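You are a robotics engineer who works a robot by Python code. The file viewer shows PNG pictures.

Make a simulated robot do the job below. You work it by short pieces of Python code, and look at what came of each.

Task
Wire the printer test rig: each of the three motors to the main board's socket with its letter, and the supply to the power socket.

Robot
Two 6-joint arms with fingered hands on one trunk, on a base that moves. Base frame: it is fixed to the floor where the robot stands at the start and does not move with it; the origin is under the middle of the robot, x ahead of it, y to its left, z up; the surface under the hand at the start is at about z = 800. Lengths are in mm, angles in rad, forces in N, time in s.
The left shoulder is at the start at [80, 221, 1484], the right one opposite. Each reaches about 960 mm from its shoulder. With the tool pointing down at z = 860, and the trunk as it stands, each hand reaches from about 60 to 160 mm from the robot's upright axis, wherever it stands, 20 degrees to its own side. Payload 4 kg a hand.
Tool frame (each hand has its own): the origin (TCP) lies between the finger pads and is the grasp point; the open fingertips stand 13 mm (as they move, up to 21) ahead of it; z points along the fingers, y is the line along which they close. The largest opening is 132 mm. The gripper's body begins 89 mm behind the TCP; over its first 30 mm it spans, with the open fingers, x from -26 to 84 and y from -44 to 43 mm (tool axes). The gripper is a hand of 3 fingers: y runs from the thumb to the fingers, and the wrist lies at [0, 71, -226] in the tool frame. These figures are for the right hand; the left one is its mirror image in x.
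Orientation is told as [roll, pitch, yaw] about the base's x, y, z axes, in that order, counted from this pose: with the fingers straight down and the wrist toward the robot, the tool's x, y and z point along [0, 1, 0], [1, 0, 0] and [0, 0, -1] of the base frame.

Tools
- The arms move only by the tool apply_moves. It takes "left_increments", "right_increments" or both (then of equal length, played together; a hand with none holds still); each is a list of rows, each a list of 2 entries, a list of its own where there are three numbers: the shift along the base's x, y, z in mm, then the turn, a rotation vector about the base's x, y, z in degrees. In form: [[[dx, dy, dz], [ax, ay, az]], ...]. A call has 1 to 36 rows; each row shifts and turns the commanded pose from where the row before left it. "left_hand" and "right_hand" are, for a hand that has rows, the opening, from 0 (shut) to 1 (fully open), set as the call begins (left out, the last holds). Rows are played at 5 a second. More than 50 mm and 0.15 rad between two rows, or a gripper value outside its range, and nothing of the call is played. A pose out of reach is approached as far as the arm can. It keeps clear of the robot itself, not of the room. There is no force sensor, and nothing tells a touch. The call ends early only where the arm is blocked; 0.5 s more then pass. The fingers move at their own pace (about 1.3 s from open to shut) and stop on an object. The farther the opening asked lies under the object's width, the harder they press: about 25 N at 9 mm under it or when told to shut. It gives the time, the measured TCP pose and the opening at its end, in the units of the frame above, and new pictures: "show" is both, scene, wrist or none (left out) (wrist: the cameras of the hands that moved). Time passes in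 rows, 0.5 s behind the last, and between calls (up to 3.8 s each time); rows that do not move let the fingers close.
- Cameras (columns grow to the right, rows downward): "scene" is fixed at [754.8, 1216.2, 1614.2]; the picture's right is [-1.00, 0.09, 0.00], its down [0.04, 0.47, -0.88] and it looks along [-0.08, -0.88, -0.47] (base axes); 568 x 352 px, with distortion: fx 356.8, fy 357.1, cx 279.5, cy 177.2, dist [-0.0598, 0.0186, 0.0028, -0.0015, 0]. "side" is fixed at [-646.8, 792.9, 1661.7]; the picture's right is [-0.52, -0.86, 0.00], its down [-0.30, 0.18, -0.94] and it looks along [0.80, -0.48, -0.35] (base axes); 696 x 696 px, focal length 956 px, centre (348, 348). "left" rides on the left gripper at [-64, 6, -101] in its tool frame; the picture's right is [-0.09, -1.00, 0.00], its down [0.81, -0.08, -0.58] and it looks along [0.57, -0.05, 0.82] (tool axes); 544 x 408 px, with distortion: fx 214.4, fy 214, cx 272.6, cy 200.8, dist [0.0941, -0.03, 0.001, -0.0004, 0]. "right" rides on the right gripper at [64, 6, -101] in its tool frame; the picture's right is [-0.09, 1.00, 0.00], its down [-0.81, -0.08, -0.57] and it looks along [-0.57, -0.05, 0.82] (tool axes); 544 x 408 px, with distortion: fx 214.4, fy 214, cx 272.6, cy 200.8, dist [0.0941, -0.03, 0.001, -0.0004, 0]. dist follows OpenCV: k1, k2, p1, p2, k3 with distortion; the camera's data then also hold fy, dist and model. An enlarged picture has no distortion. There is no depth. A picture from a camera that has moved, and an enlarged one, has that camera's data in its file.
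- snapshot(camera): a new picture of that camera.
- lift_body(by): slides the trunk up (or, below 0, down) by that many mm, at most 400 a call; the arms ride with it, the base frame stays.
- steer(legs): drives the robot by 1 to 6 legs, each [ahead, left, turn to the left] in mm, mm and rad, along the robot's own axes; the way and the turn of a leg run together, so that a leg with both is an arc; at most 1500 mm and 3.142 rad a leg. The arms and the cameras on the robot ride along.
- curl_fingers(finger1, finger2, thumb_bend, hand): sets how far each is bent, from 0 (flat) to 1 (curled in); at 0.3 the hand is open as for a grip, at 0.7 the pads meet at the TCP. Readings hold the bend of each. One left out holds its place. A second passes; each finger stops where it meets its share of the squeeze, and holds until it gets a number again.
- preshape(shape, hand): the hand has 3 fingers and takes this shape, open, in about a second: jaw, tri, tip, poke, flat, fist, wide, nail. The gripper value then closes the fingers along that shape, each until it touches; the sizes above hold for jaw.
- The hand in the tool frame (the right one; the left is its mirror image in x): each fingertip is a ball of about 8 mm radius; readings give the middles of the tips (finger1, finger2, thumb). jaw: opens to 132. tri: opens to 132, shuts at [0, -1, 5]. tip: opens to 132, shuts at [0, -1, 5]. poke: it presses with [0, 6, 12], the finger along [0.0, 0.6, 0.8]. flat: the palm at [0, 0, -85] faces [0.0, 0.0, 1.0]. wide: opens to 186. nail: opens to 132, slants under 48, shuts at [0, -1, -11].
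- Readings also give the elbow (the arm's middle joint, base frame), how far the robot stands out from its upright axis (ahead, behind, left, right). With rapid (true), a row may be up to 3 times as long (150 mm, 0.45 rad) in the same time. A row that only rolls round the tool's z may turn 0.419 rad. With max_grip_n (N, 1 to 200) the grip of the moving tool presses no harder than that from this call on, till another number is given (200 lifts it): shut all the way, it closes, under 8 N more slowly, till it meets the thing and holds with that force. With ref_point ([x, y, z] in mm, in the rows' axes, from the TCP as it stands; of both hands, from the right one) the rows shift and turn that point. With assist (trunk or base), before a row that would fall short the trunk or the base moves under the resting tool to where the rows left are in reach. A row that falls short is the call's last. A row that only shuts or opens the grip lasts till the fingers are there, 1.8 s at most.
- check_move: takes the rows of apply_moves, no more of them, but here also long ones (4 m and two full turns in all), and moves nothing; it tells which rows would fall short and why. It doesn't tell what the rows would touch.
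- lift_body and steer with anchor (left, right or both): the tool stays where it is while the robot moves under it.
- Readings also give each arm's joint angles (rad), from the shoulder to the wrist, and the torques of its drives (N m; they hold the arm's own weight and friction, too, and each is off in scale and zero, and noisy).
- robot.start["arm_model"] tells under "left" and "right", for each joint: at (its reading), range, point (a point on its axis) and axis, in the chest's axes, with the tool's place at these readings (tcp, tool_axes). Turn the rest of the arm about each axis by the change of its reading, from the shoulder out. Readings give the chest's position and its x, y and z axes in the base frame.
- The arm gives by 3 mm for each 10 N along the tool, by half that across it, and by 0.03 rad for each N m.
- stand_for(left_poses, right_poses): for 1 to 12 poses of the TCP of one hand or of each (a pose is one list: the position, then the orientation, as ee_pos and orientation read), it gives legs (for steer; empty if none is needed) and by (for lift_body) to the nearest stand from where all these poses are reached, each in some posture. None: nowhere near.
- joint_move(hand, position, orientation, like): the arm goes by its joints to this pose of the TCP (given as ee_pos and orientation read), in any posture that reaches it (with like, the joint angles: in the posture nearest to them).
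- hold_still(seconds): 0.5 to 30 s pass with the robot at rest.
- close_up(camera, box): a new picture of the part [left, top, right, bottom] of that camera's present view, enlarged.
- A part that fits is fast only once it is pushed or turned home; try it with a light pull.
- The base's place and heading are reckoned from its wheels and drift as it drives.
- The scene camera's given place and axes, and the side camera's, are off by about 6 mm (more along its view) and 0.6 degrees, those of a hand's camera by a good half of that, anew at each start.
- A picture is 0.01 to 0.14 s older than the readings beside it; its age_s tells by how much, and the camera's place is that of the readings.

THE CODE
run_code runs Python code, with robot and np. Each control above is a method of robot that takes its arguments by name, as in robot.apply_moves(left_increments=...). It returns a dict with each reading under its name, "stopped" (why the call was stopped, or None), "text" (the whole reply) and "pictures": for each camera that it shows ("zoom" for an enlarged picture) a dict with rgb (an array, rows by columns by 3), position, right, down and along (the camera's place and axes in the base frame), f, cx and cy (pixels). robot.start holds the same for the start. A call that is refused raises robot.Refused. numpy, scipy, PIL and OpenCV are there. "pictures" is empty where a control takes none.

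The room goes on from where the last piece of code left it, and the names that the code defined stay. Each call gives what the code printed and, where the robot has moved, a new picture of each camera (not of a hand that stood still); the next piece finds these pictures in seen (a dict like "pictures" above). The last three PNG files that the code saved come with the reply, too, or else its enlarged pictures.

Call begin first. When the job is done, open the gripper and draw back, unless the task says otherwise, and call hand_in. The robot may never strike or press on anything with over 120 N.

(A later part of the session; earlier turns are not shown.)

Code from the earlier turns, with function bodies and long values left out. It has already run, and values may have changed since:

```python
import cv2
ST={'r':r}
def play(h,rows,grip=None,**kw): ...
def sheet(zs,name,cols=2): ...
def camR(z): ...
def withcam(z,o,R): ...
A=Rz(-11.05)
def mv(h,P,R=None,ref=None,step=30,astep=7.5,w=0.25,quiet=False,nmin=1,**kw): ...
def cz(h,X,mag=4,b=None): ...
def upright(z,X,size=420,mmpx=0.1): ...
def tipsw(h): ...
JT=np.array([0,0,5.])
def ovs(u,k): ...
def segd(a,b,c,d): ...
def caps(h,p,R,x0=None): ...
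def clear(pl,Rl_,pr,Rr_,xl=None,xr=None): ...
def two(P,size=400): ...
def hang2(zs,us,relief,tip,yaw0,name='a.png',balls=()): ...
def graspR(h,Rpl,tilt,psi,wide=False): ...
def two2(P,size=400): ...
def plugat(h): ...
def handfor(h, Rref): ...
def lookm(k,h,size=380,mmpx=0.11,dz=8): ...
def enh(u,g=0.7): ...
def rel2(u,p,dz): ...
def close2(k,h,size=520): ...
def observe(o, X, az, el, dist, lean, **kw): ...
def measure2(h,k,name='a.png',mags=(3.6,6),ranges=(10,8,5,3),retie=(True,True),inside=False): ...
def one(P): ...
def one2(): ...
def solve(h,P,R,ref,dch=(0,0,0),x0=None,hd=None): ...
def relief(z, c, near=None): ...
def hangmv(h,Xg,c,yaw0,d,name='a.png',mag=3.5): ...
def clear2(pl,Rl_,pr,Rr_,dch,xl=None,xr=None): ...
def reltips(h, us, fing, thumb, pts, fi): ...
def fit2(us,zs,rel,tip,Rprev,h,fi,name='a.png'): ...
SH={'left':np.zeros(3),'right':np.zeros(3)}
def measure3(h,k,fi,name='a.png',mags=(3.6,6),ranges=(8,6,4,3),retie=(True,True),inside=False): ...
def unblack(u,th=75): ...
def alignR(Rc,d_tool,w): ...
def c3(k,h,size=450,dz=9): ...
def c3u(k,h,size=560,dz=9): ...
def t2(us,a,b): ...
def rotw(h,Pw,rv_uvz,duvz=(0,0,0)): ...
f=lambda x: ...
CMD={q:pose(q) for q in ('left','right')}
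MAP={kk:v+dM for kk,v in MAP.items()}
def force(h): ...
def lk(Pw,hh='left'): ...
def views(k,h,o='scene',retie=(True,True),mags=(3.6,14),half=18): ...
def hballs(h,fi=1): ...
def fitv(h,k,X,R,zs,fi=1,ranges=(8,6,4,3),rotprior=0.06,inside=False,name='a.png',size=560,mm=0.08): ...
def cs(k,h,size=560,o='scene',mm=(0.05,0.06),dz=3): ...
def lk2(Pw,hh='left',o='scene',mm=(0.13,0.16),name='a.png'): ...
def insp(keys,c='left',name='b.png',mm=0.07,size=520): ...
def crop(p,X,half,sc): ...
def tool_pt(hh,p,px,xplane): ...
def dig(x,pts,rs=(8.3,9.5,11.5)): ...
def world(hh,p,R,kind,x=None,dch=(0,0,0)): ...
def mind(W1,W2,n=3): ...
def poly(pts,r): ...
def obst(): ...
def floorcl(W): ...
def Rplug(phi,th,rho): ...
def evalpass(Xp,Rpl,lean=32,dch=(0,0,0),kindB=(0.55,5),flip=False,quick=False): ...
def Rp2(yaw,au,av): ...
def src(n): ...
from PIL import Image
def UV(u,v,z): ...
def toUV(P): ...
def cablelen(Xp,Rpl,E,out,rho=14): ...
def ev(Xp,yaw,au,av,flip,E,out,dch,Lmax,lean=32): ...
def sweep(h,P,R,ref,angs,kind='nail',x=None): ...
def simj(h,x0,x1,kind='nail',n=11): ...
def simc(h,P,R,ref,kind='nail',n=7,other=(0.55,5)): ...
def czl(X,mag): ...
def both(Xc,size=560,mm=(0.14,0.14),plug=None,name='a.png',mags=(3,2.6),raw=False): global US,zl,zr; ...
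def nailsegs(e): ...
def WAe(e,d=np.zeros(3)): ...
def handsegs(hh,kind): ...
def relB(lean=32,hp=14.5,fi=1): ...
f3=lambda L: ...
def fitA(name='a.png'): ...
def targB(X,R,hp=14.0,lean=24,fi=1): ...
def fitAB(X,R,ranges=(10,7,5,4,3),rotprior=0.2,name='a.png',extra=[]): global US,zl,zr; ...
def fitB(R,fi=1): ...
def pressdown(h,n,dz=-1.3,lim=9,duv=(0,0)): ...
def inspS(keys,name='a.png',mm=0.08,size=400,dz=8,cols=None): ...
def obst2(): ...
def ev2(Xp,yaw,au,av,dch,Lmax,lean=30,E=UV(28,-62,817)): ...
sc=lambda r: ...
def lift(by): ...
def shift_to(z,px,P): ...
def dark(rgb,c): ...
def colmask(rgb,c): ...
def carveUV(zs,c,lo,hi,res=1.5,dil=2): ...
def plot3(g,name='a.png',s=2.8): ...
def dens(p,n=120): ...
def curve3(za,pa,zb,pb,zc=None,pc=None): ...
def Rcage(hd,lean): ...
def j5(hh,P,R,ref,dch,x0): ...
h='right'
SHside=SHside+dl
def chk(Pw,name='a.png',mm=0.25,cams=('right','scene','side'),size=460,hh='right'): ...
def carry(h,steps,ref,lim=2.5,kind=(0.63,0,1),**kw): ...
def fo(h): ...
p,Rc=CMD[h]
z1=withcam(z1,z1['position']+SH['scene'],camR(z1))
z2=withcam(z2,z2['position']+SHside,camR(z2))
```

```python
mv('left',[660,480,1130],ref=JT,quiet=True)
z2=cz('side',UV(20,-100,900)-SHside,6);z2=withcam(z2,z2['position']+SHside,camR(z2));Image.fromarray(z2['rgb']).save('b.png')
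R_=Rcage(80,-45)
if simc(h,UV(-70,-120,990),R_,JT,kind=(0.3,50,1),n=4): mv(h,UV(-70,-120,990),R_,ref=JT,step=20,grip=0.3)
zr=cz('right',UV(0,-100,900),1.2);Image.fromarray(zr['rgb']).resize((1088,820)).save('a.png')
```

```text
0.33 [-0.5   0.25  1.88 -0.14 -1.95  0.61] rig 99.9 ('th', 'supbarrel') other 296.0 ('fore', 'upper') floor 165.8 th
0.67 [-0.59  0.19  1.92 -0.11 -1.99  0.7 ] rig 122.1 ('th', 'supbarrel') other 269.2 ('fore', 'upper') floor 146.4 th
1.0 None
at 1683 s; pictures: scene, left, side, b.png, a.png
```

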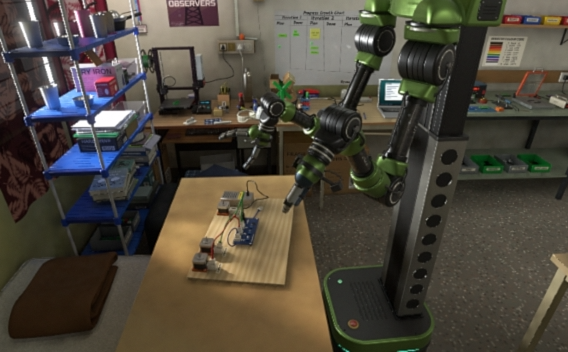

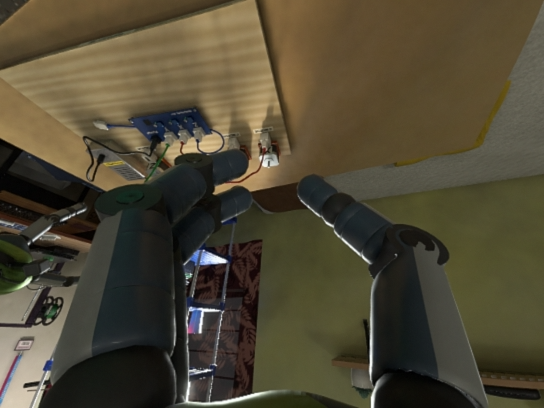

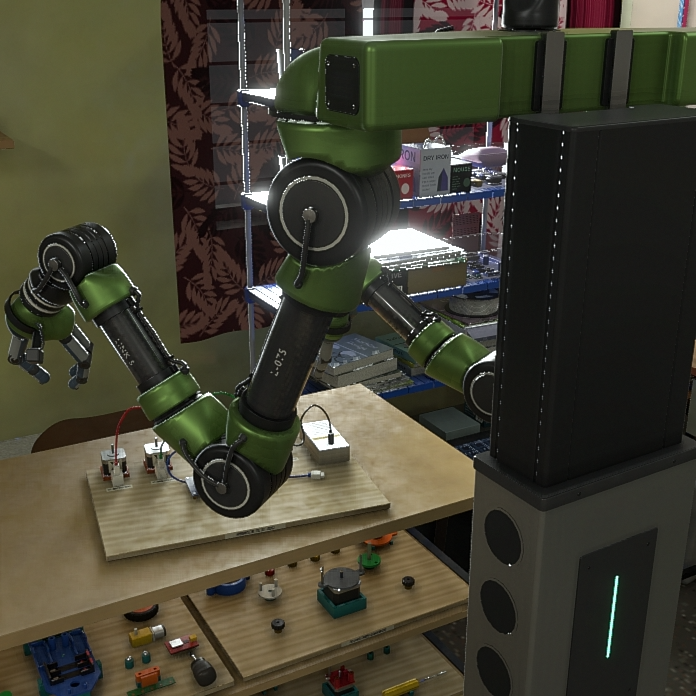

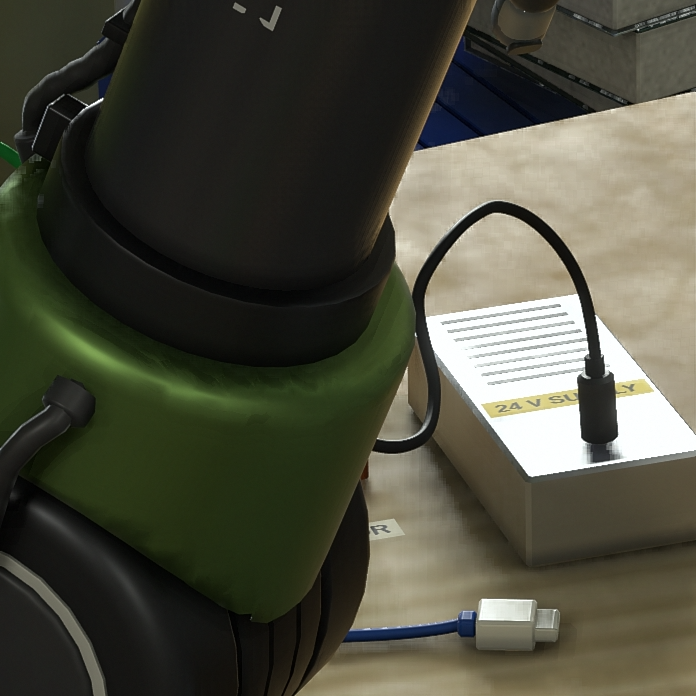

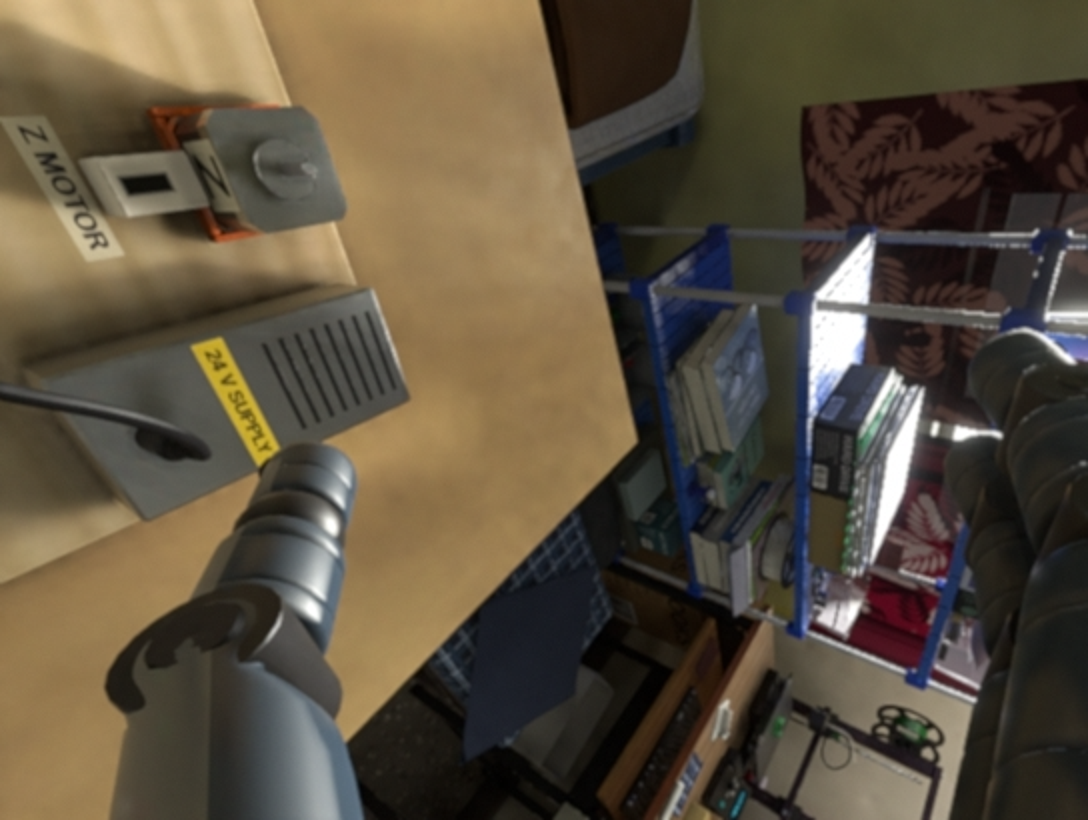

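```python
if simc('left',[640,680,1200],CMD['left'][1],JT,n=3,other='nail'): mv('left',[640,680,1200],ref=JT,quiet=True)
def two(Pw,mag=6):
    z1=cz('scene',Pw-SH['scene'],mag);z1=withcam(z1,z1['position']+SH['scene'],camR(z1));z2=cz('side',Pw-SHside,mag);z2=withcam(z2,z2['position']+SHside,camR(z2))
    Image.fromarray(np.hstack([cv2.resize(z1['rgb'],(842,520)),cv2.resize(z2['rgb'],(520,520))])).save('a.png');return z1,z2
def c3d(z1,z2,ps,pd,step=8):
    cv,er=curve3(z1,np.array(ps)*z1['rgb'].shape[0]/520,z2,(np.array(pd)-[842,0])*696/520);L=np.r_[0,np.cumsum(np.linalg.norm(np.diff(cv[::step],axis=0),axis=1))]
    for q,e,l in zip(cv[::step],er[::step],L):print(q.round(),round(e,1),round(l))
    return cv
z1,z2=two(UV(10,-100,880))
```

```text
0.5 [ 0.83  0.44  2.08  0.18 -1.74 -2.66] rig 345.0 ('f2', 'red') other 320.0 ('upper', 'upper') floor 366.1 f1
1.0 [ 0.98  0.65  1.83  0.29 -1.71 -2.76] rig 420.0 ('upper', 'red') other 320.0 ('upper', 'upper') floor 401.1 f1
at 1686 s; pictures: scene, left, side, a.png
```

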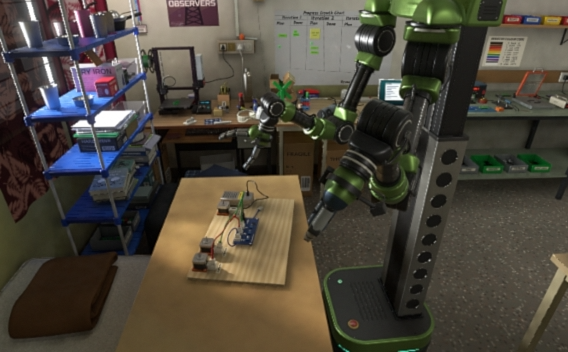

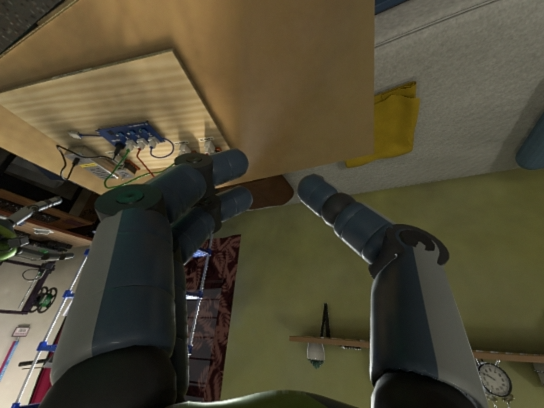

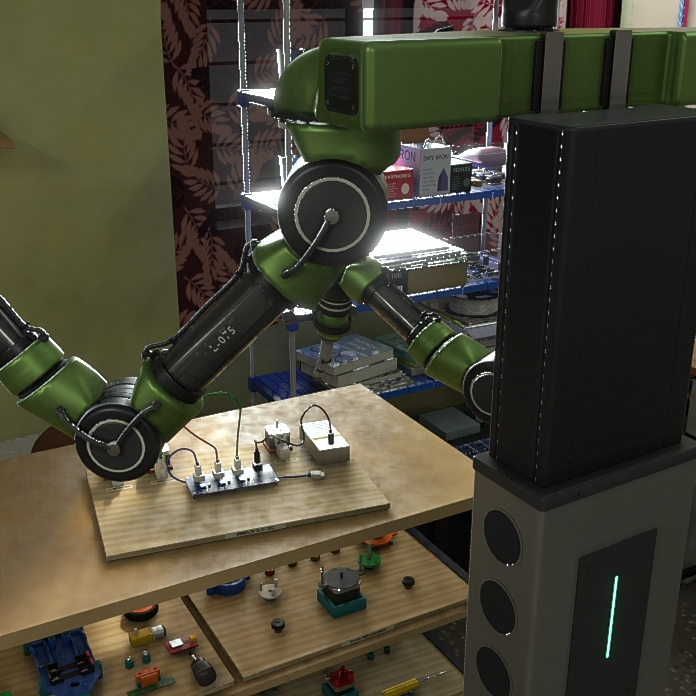

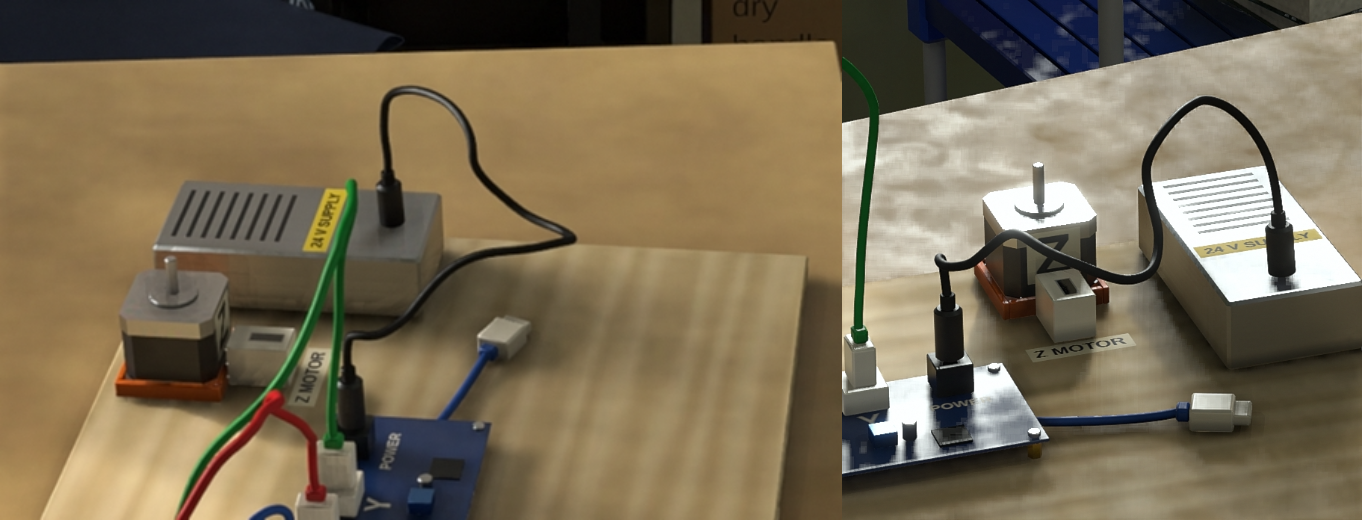

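```python
ps=[(388,170),(384,130),(386,100),(402,90),(430,93),(458,112),(473,145),(477,172),(505,198),(540,222),(574,236),(560,244),(520,247),(480,254),(450,269),(420,298),(400,322),(375,335),(350,338),(349,372)]
pd=[(1278,210),(1272,175),(1255,135),(1230,108),(1205,100),(1180,115),(1155,145),(1147,175),(1155,215),(1158,255),(1145,275),(1120,279),(1085,268),(1050,252),(1020,235),(1000,238),(975,258),(958,265),(941,259),(946,292)]
cv=c3d(z1,z2,ps,pd,7)
```

```text
[  41. -187.  874.] 1.5 0
[  41. -184.  891.] 0.3 17
[  39. -178.  909.] 0.1 36
[  30. -165.  926.] 0.4 59
[  25. -150.  937.] 1.4 79
[   7. -135.  942.] 0.2 103
[  -7. -121.  938.] 0.1 123
[ -13. -114.  928.] 0.7 137
[ -17. -114.  914.] 0.4 152
[ -29. -112.  904.] 0.3 168
[ -43. -104.  900.] 0.1 185
[-59. -86. 906.] 0.4 209
[-56. -75. 909.] 1.9 221
[-40. -76. 905.] 0.0 237
[-31. -67. 907.] 0.1 250
[-23. -58. 911.] 1.2 263
[-15. -51. 909.] 0.1 274
[ -3. -47. 899.] 0.2 290
[  6. -38. 890.] 0.6 305
[ 14. -34. 886.] 0.0 316
[ 29. -38. 877.] 1.2 334
at 1686 s; pictures: none, as the robot has not moved
```

```python
R_=Rcage(118,-46);Pc=UV(9,-137,941)
if simc(h,Pc-R_[:,2]*45,R_,JT,kind=(0.55,16,1),n=4):
    r=play(h,[[[0,0,0],[0,0,0]]]*4,grip=0.3)
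    mv(h,Pc-R_[:,2]*45,R_,ref=JT,step=15)
    mv(h,Pc-R_[:,2]*10,R_,ref=JT,step=8)
chk(Pc)
```

```text
0.33 [-0.4   0.22  1.89 -0.09 -1.91  0.3 ] rig 105.9 ('th', 'supbarrel') other 322.4 ('upper', 'upper') floor 184.5 th
0.67 [-0.37  0.14  1.93 -0.03 -1.92  0.08] rig 86.8 ('th', 'supbarrel') other 324.2 ('upper', 'upper') floor 158.9 th
1.0 [-0.34  0.09  1.93  0.02 -1.92 -0.15] rig 82.2 ('th', 'supbarrel') other 324.8 ('upper', 'upper') floor 133.2 th
right pinch [713.68   5.35 972.28] read-cmd [ 1.19 -0.1  -0.73] q [-0.342, 0.08, 0.0, 1.953, 0.014, -1.925, -0.148]
right pinch [735.7   17.42 947.99] read-cmd [ 0.36  0.89 -0.62] q [-0.353, 0.124, 0.0, 1.824, 0.012, -1.84, -0.14]
at 1693 s; pictures: scene, right, side, a.png
```

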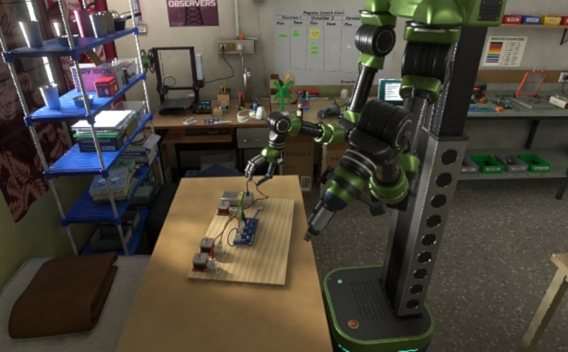

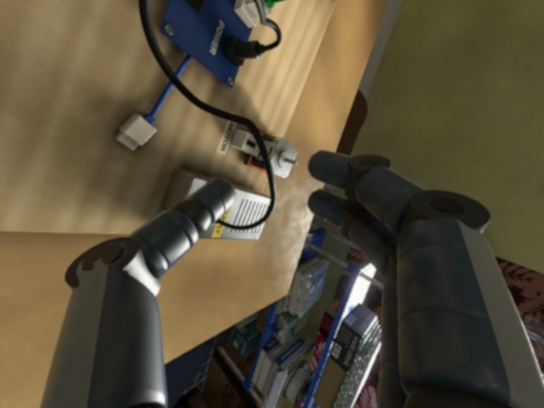

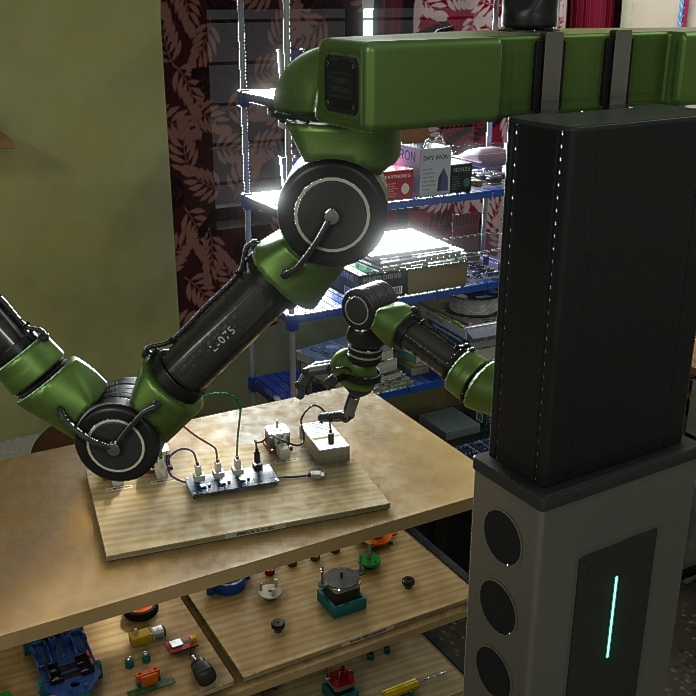

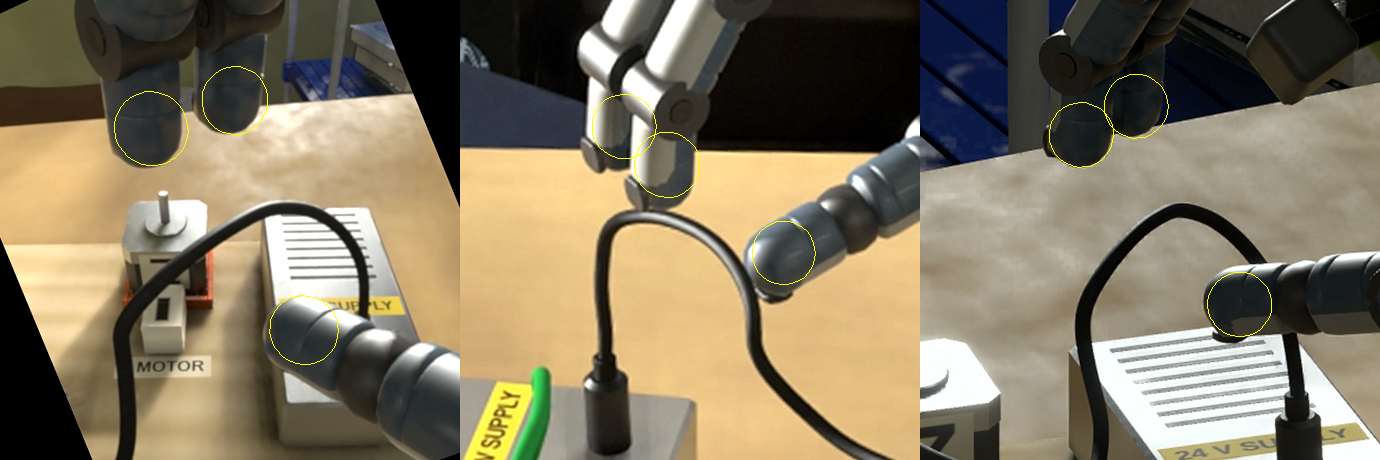

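```python
mv(h,Pc+R_[:,2]*22,R_,ref=JT,step=6)
r=play(h,[[[0,0,0],[0,0,0]]]*2,grip=0.0,max_grip_n=6);print(r['right_fingertips'],r['right_opening'])
carry(h,[(UV(60,-118,955),Rcage(98,-44)),(UV(105,-112,940),Rcage(85,-38))],JT)
z1,z2=two(UV(70,-100,900))
```

```text
right pinch [755.6   28.25 925.82] read-cmd [-1.36  0.98 -0.39] q [-0.36, 0.171, 0.0, 1.698, 0.012, -1.763, -0.133]
[[12.3, 4.1, 4.2], [-12.5, 4.1, 4.6], [-0.3, -3.7, 3.5]] 0.2
1.0 [-0.41  0.32  1.58 -0.02 -1.84  0.26] rig 68.1 ('th', 'supbarrel') other 319.8 ('upper', 'upper') floor 126.4 th
1.0 [-0.4   0.52  1.27  0.02 -1.82  0.48] rig 57.2 ('cam', 'green') other 314.7 ('upper', 'upper') floor 113.5 th
at 1705 s; pictures: scene, right, side, a.png
```

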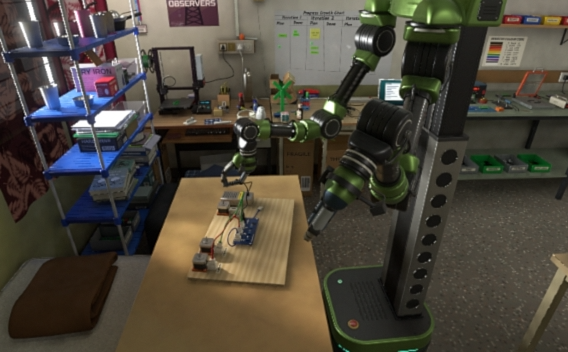

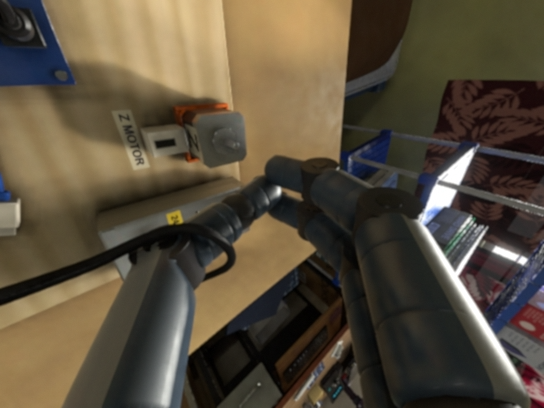

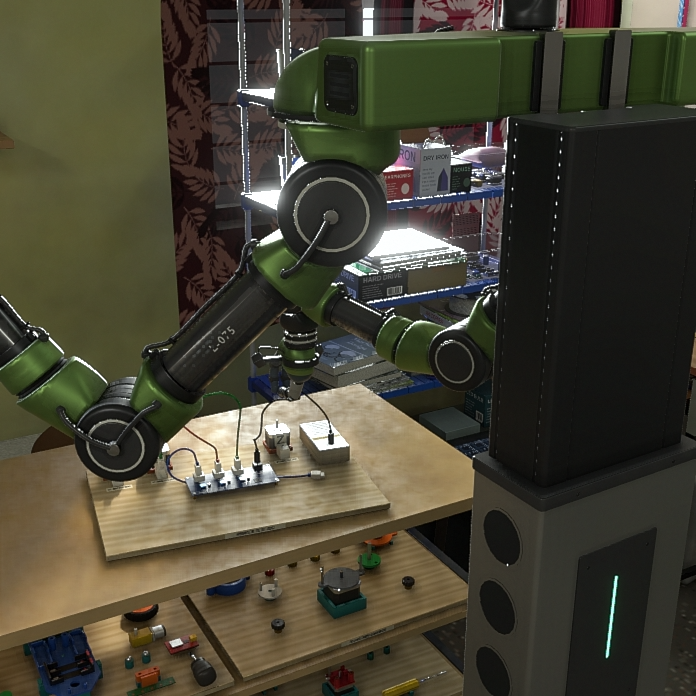

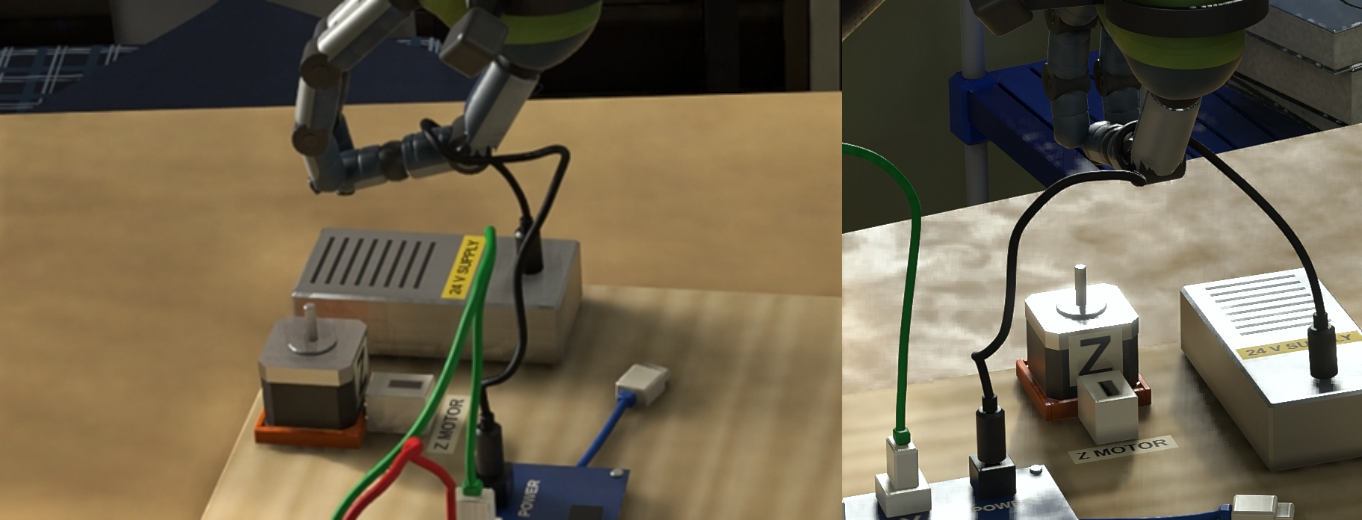

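```python
KN=np.array([0,-30,-32.]);print(toUV(CMD[h][0]+CMD[h][1]@KN))
carry(h,[(UV(105,-110,940),Rcage(80,-40)),(UV(135,-108,925),Rcage(80,-42))],KN)
z1,z2=two(UV(90,-100,900))
```

```text
[  59.02 -117.3   950.74]
1.0 [-0.37  0.63  1.03 -0.   -1.67  0.54] rig 49.3 ('th', 'mZ') other 312.2 ('upper', 'upper') floor 104.2 th
1.0 [-0.36  0.72  0.83 -0.02 -1.53  0.53] rig 39.8 ('th', 'mZ') other 311.0 ('upper', 'upper') floor 90.0 th
at 1714 s; pictures: scene, right, side, a.png
```

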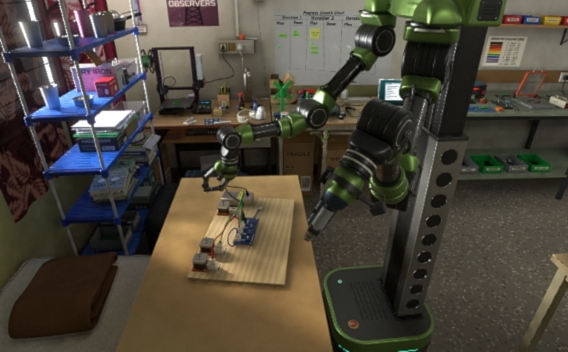

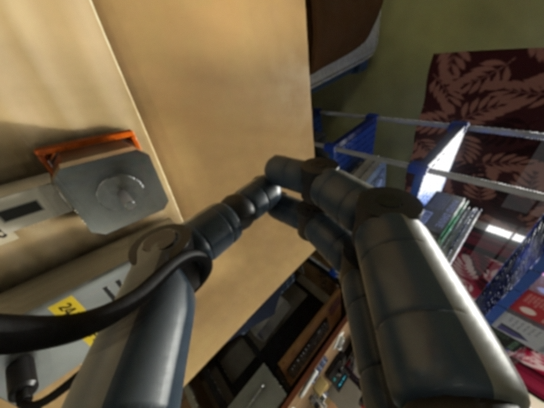

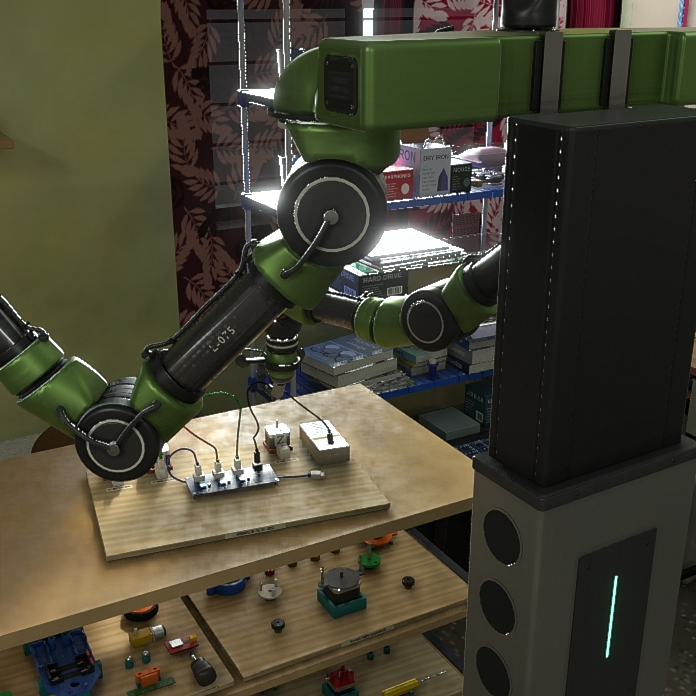

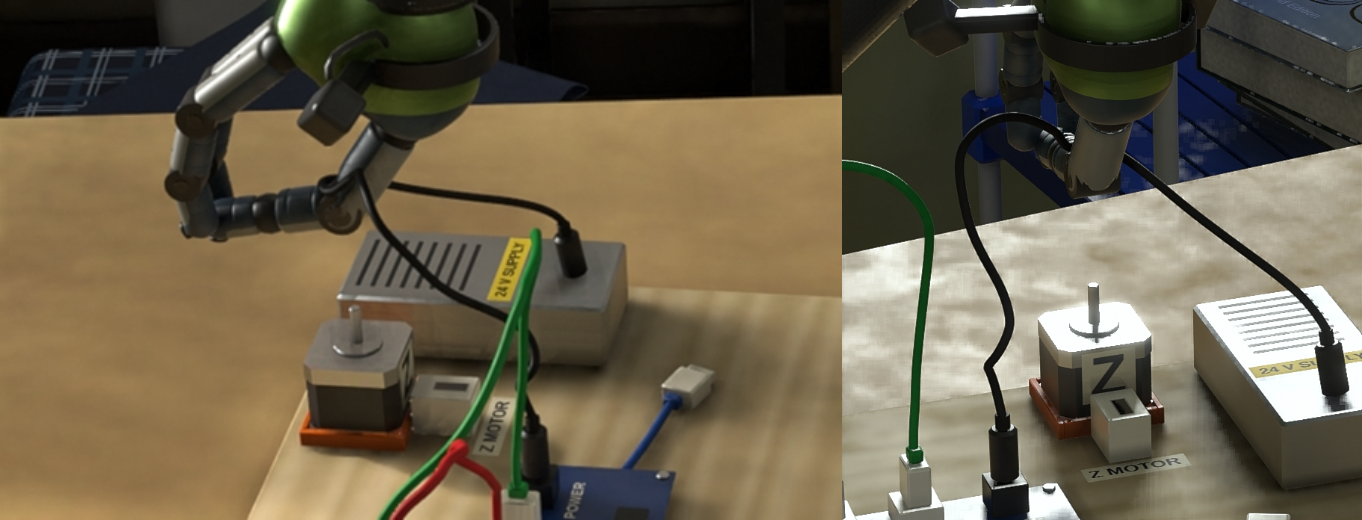

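```python
carry(h,[(UV(132,-128,920),Rcage(80,-42))],KN)
z1,z2=two(UV(90,-100,900))
def inspF(keys,name='b.png',mm=0.12,size=400,dz=14):
    out=[]
    for c,sh in (('scene',SH['scene']),('side',SHside)):
        for kk in keys:
            z=cz(c,MAP[kk]+[0,0,dz]-sh,20 if c=='scene' else 24);z=withcam(z,z['position']+sh,camR(z));out.append(enh(upright(z,MAP[kk]+[0,0,dz],size,mm),0.8))
    sheet(out,name,len(keys)*2 if len(keys)<3 else len(keys))
inspF(['sup','bP'],size=360,mm=0.16)
```

```text
1.0 [-0.33  0.67  0.91 -0.02 -1.55  0.5 ] rig 37.5 ('th', 'mZ') other 314.3 ('upper', 'upper') floor 85.0 th
at 1725 s; pictures: scene, right, side, a.png, b.png
```

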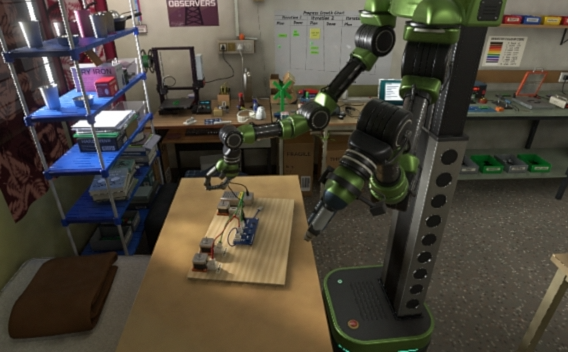

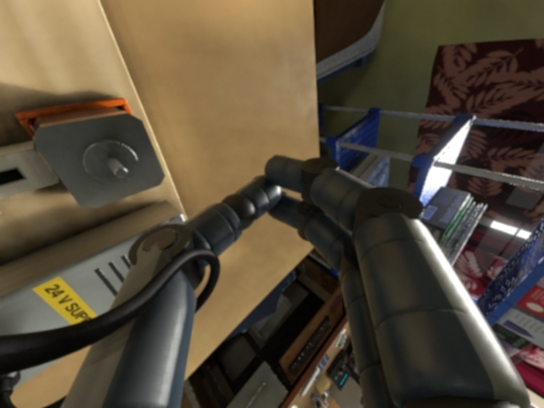

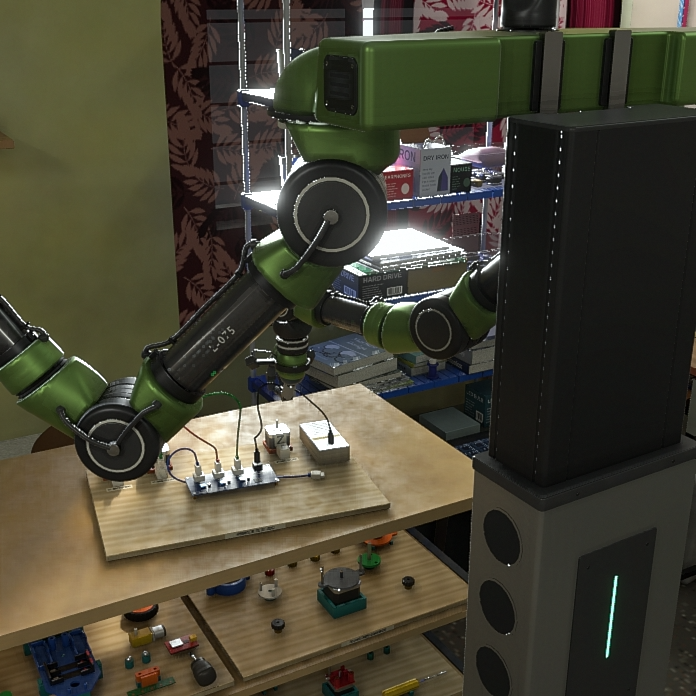

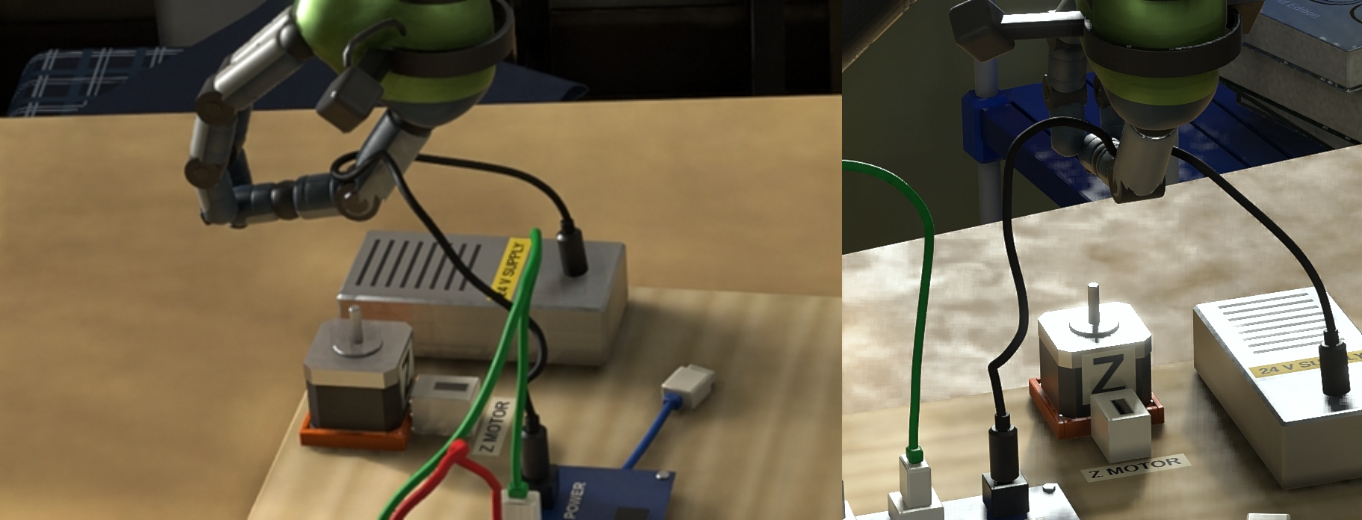

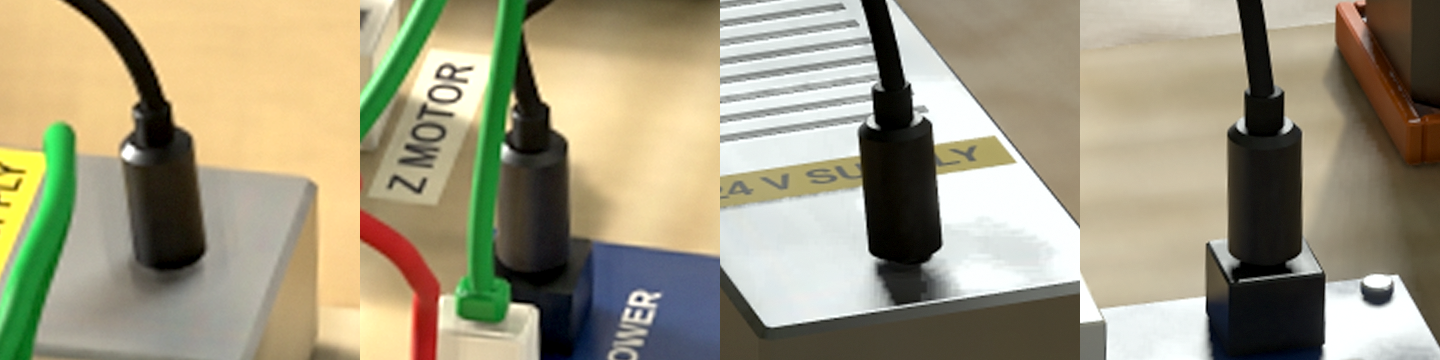

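```python
p,Rc=CMD[h]
mv(h,p+A@[12,0,25],Rcage(80,-36),ref=np.zeros(3),step=5) if simc(h,p+A@[12,0,25],Rcage(80,-36),np.zeros(3),kind=(0.3,50,1),n=2) else None
r=play(h,[[[0,0,0],[0,0,0]]]*8,grip=1.0,max_grip_n=200);print([toUV(t).round() for t in tipsw(h)])
z1,z2=two(UV(90,-100,910))
```

```text
1.0 [-0.31  0.79  0.79  0.03 -1.64  0.47] rig 32.4 ('th', 'mZ') other 313.5 ('upper', 'upper') floor 81.3 th
right pinch [925.63  -4.26 936.61] read-cmd [-1.69 -0.94 -2.14] q [-0.305, 0.757, 0.0, 0.85, 0.033, -1.66, 0.471]
[array([ 250., -115.,  980.]), array([ 250., -137.,  981.]), array([ 130., -128.,  893.])]
at 1731 s; pictures: scene, right, side, a.png
```

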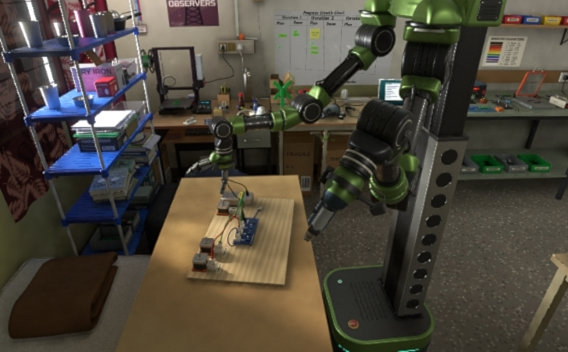

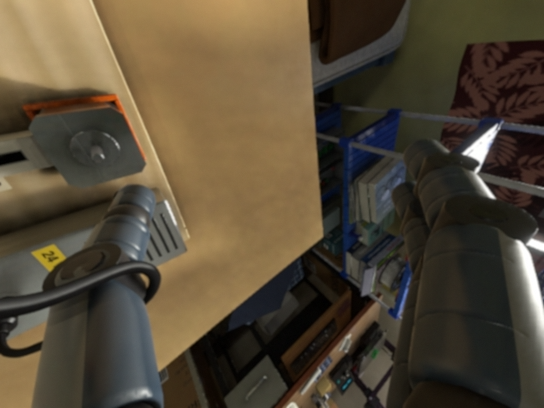

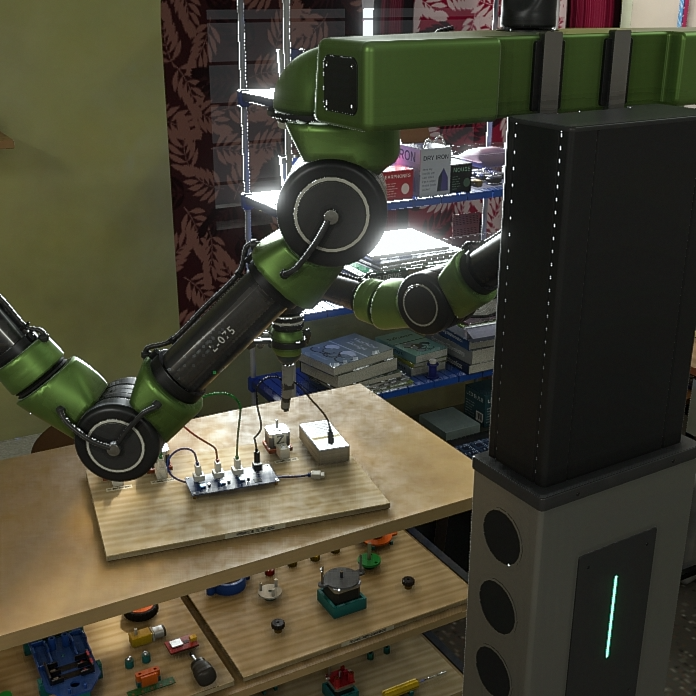

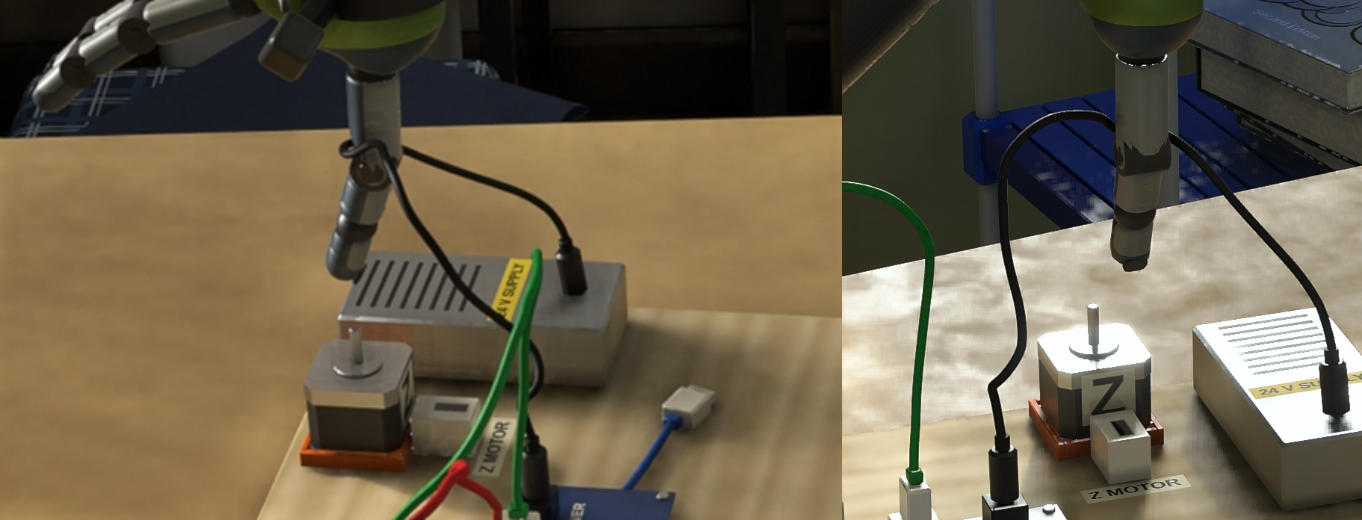

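```python
p,Rc=CMD[h]
mv(h,p+A@[-75,-10,12],Rcage(80,-40),ref=np.zeros(3),step=6);print([toUV(t).round() for t in tipsw(h)])
z1,z2=two(UV(60,-100,910))
```

```text
right pinch [850.59   0.69 948.94] read-cmd [0.95 1.07 0.49] q [-0.367, 0.485, 0.0, 1.342, 0.003, -1.826, 0.529]
[array([ 172., -125.,  996.]), array([ 173., -147.,  997.]), array([  58., -138.,  901.])]
at 1734 s; pictures: scene, right, side, a.png
```

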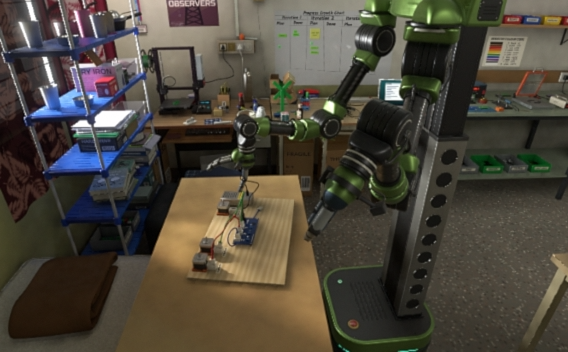

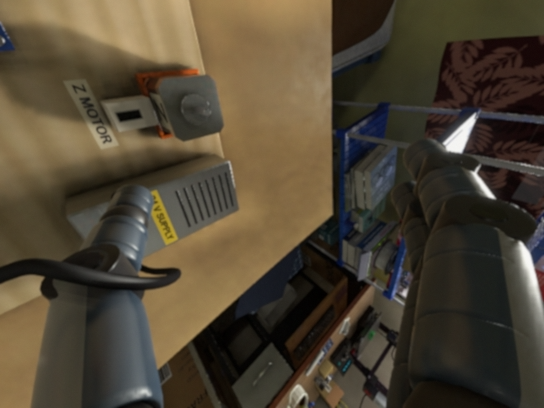

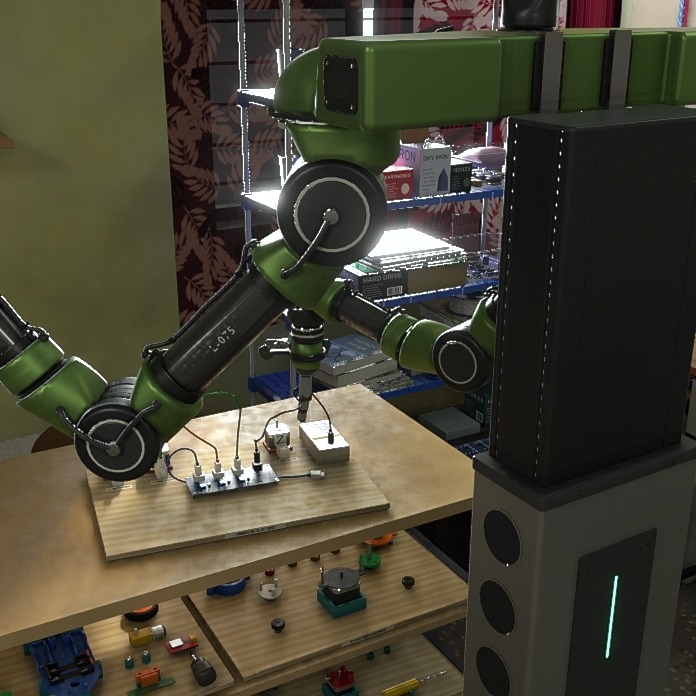

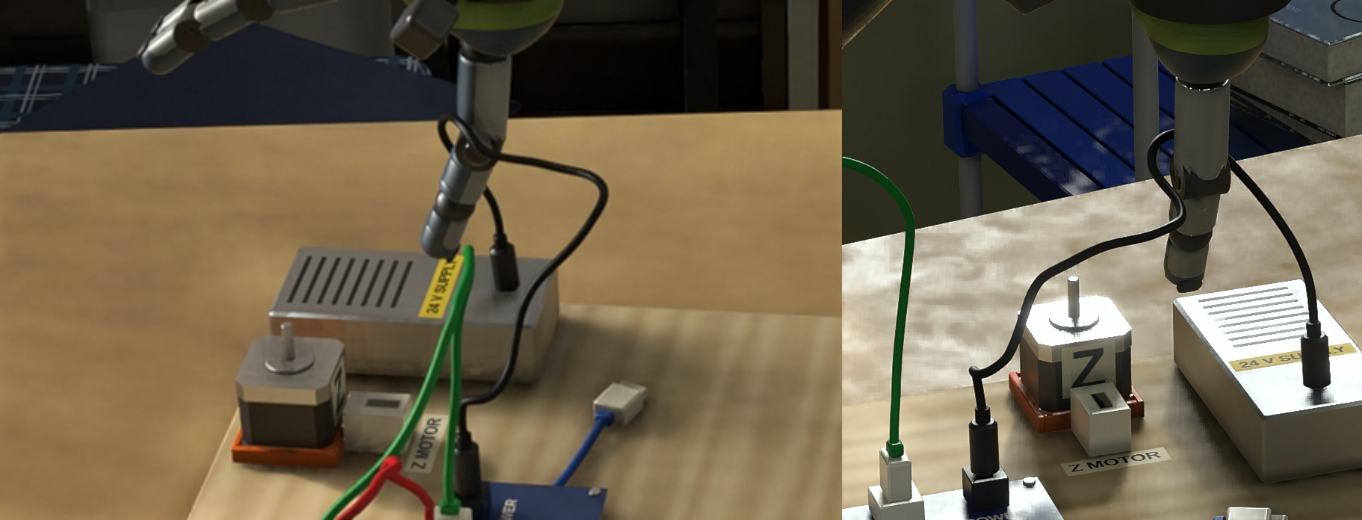

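```python
p,Rc=CMD[h]
mv(h,p+A@[-22,-12,8],Rcage(80,-43),ref=np.zeros(3),step=5)
mv(h,p+A@[-34,-16,45],Rcage(80,-47),ref=np.zeros(3),step=4);print([toUV(t).round() for t in tipsw(h)])
z1,z2=two(UV(40,-100,910))
```

```text
right pinch [827.04  -6.79 956.94] read-cmd [ 0.62  0.31 -0.63] q [-0.38, 0.391, 0.0, 1.497, -0.023, -1.843, 0.543]
right pinch [814.5   -8.46 994.41] read-cmd [-0.23  0.21  0.37] q [-0.403, 0.349, 0.0, 1.653, -0.072, -1.901, 0.543]
[array([ 132., -141., 1048.]), array([ 133., -163., 1049.]), array([  31., -154.,  940.])]
at 1738 s; pictures: scene, right, side, a.png
```

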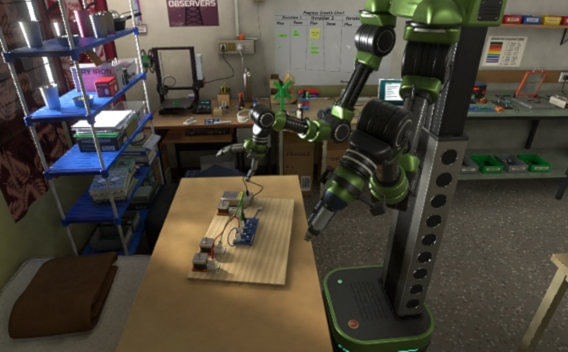

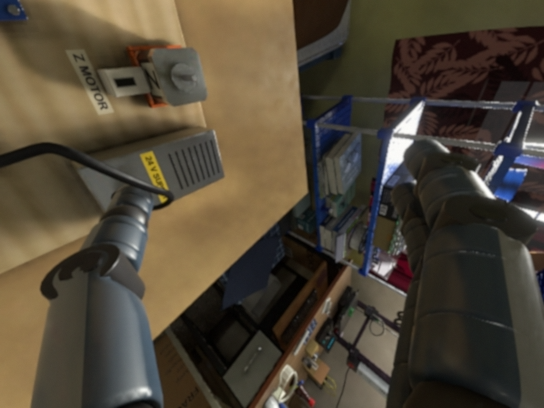

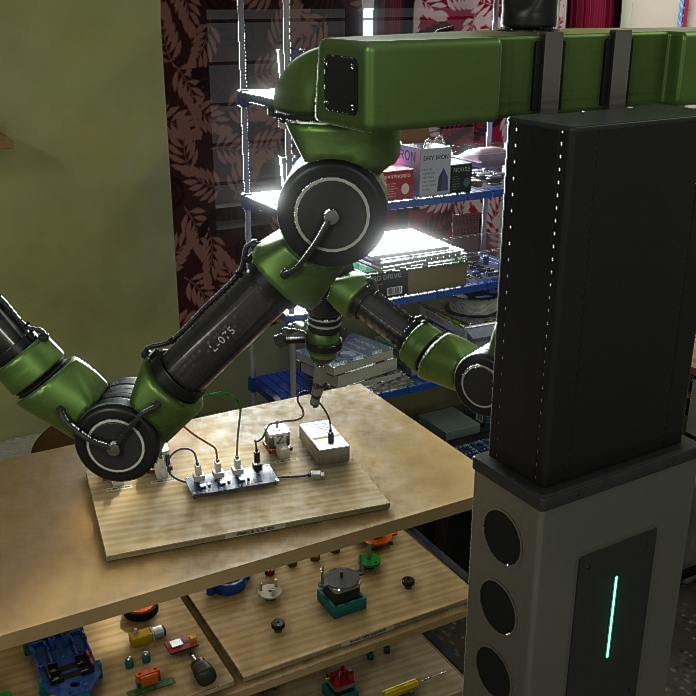

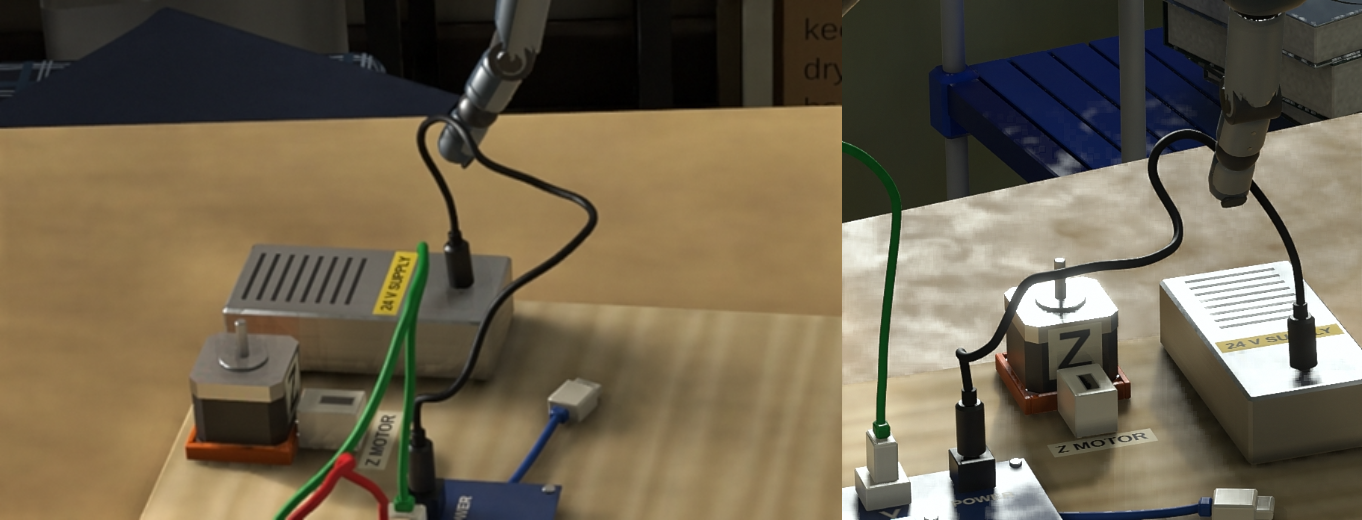

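```python
p,Rc=CMD[h]
mv(h,p+A@[-25,-15,45],Rcage(80,-55),ref=np.zeros(3),step=6);print([toUV(t).round() for t in tipsw(h)])
ST['r']=robot.hold_still(seconds=1.5)
z1,z2=two(UV(20,-100,900))
```

```text
right pinch [ 787.61  -18.73 1040.07] read-cmd [ 0.56 -1.37  0.58] q [-0.44, 0.244, 0.0, 1.887, -0.157, -1.906, 0.538]
[array([ 100., -156., 1100.]), array([ 100., -179., 1101.]), array([  14., -169.,  979.])]
at 1742 s; pictures: scene, right, side, a.png
```

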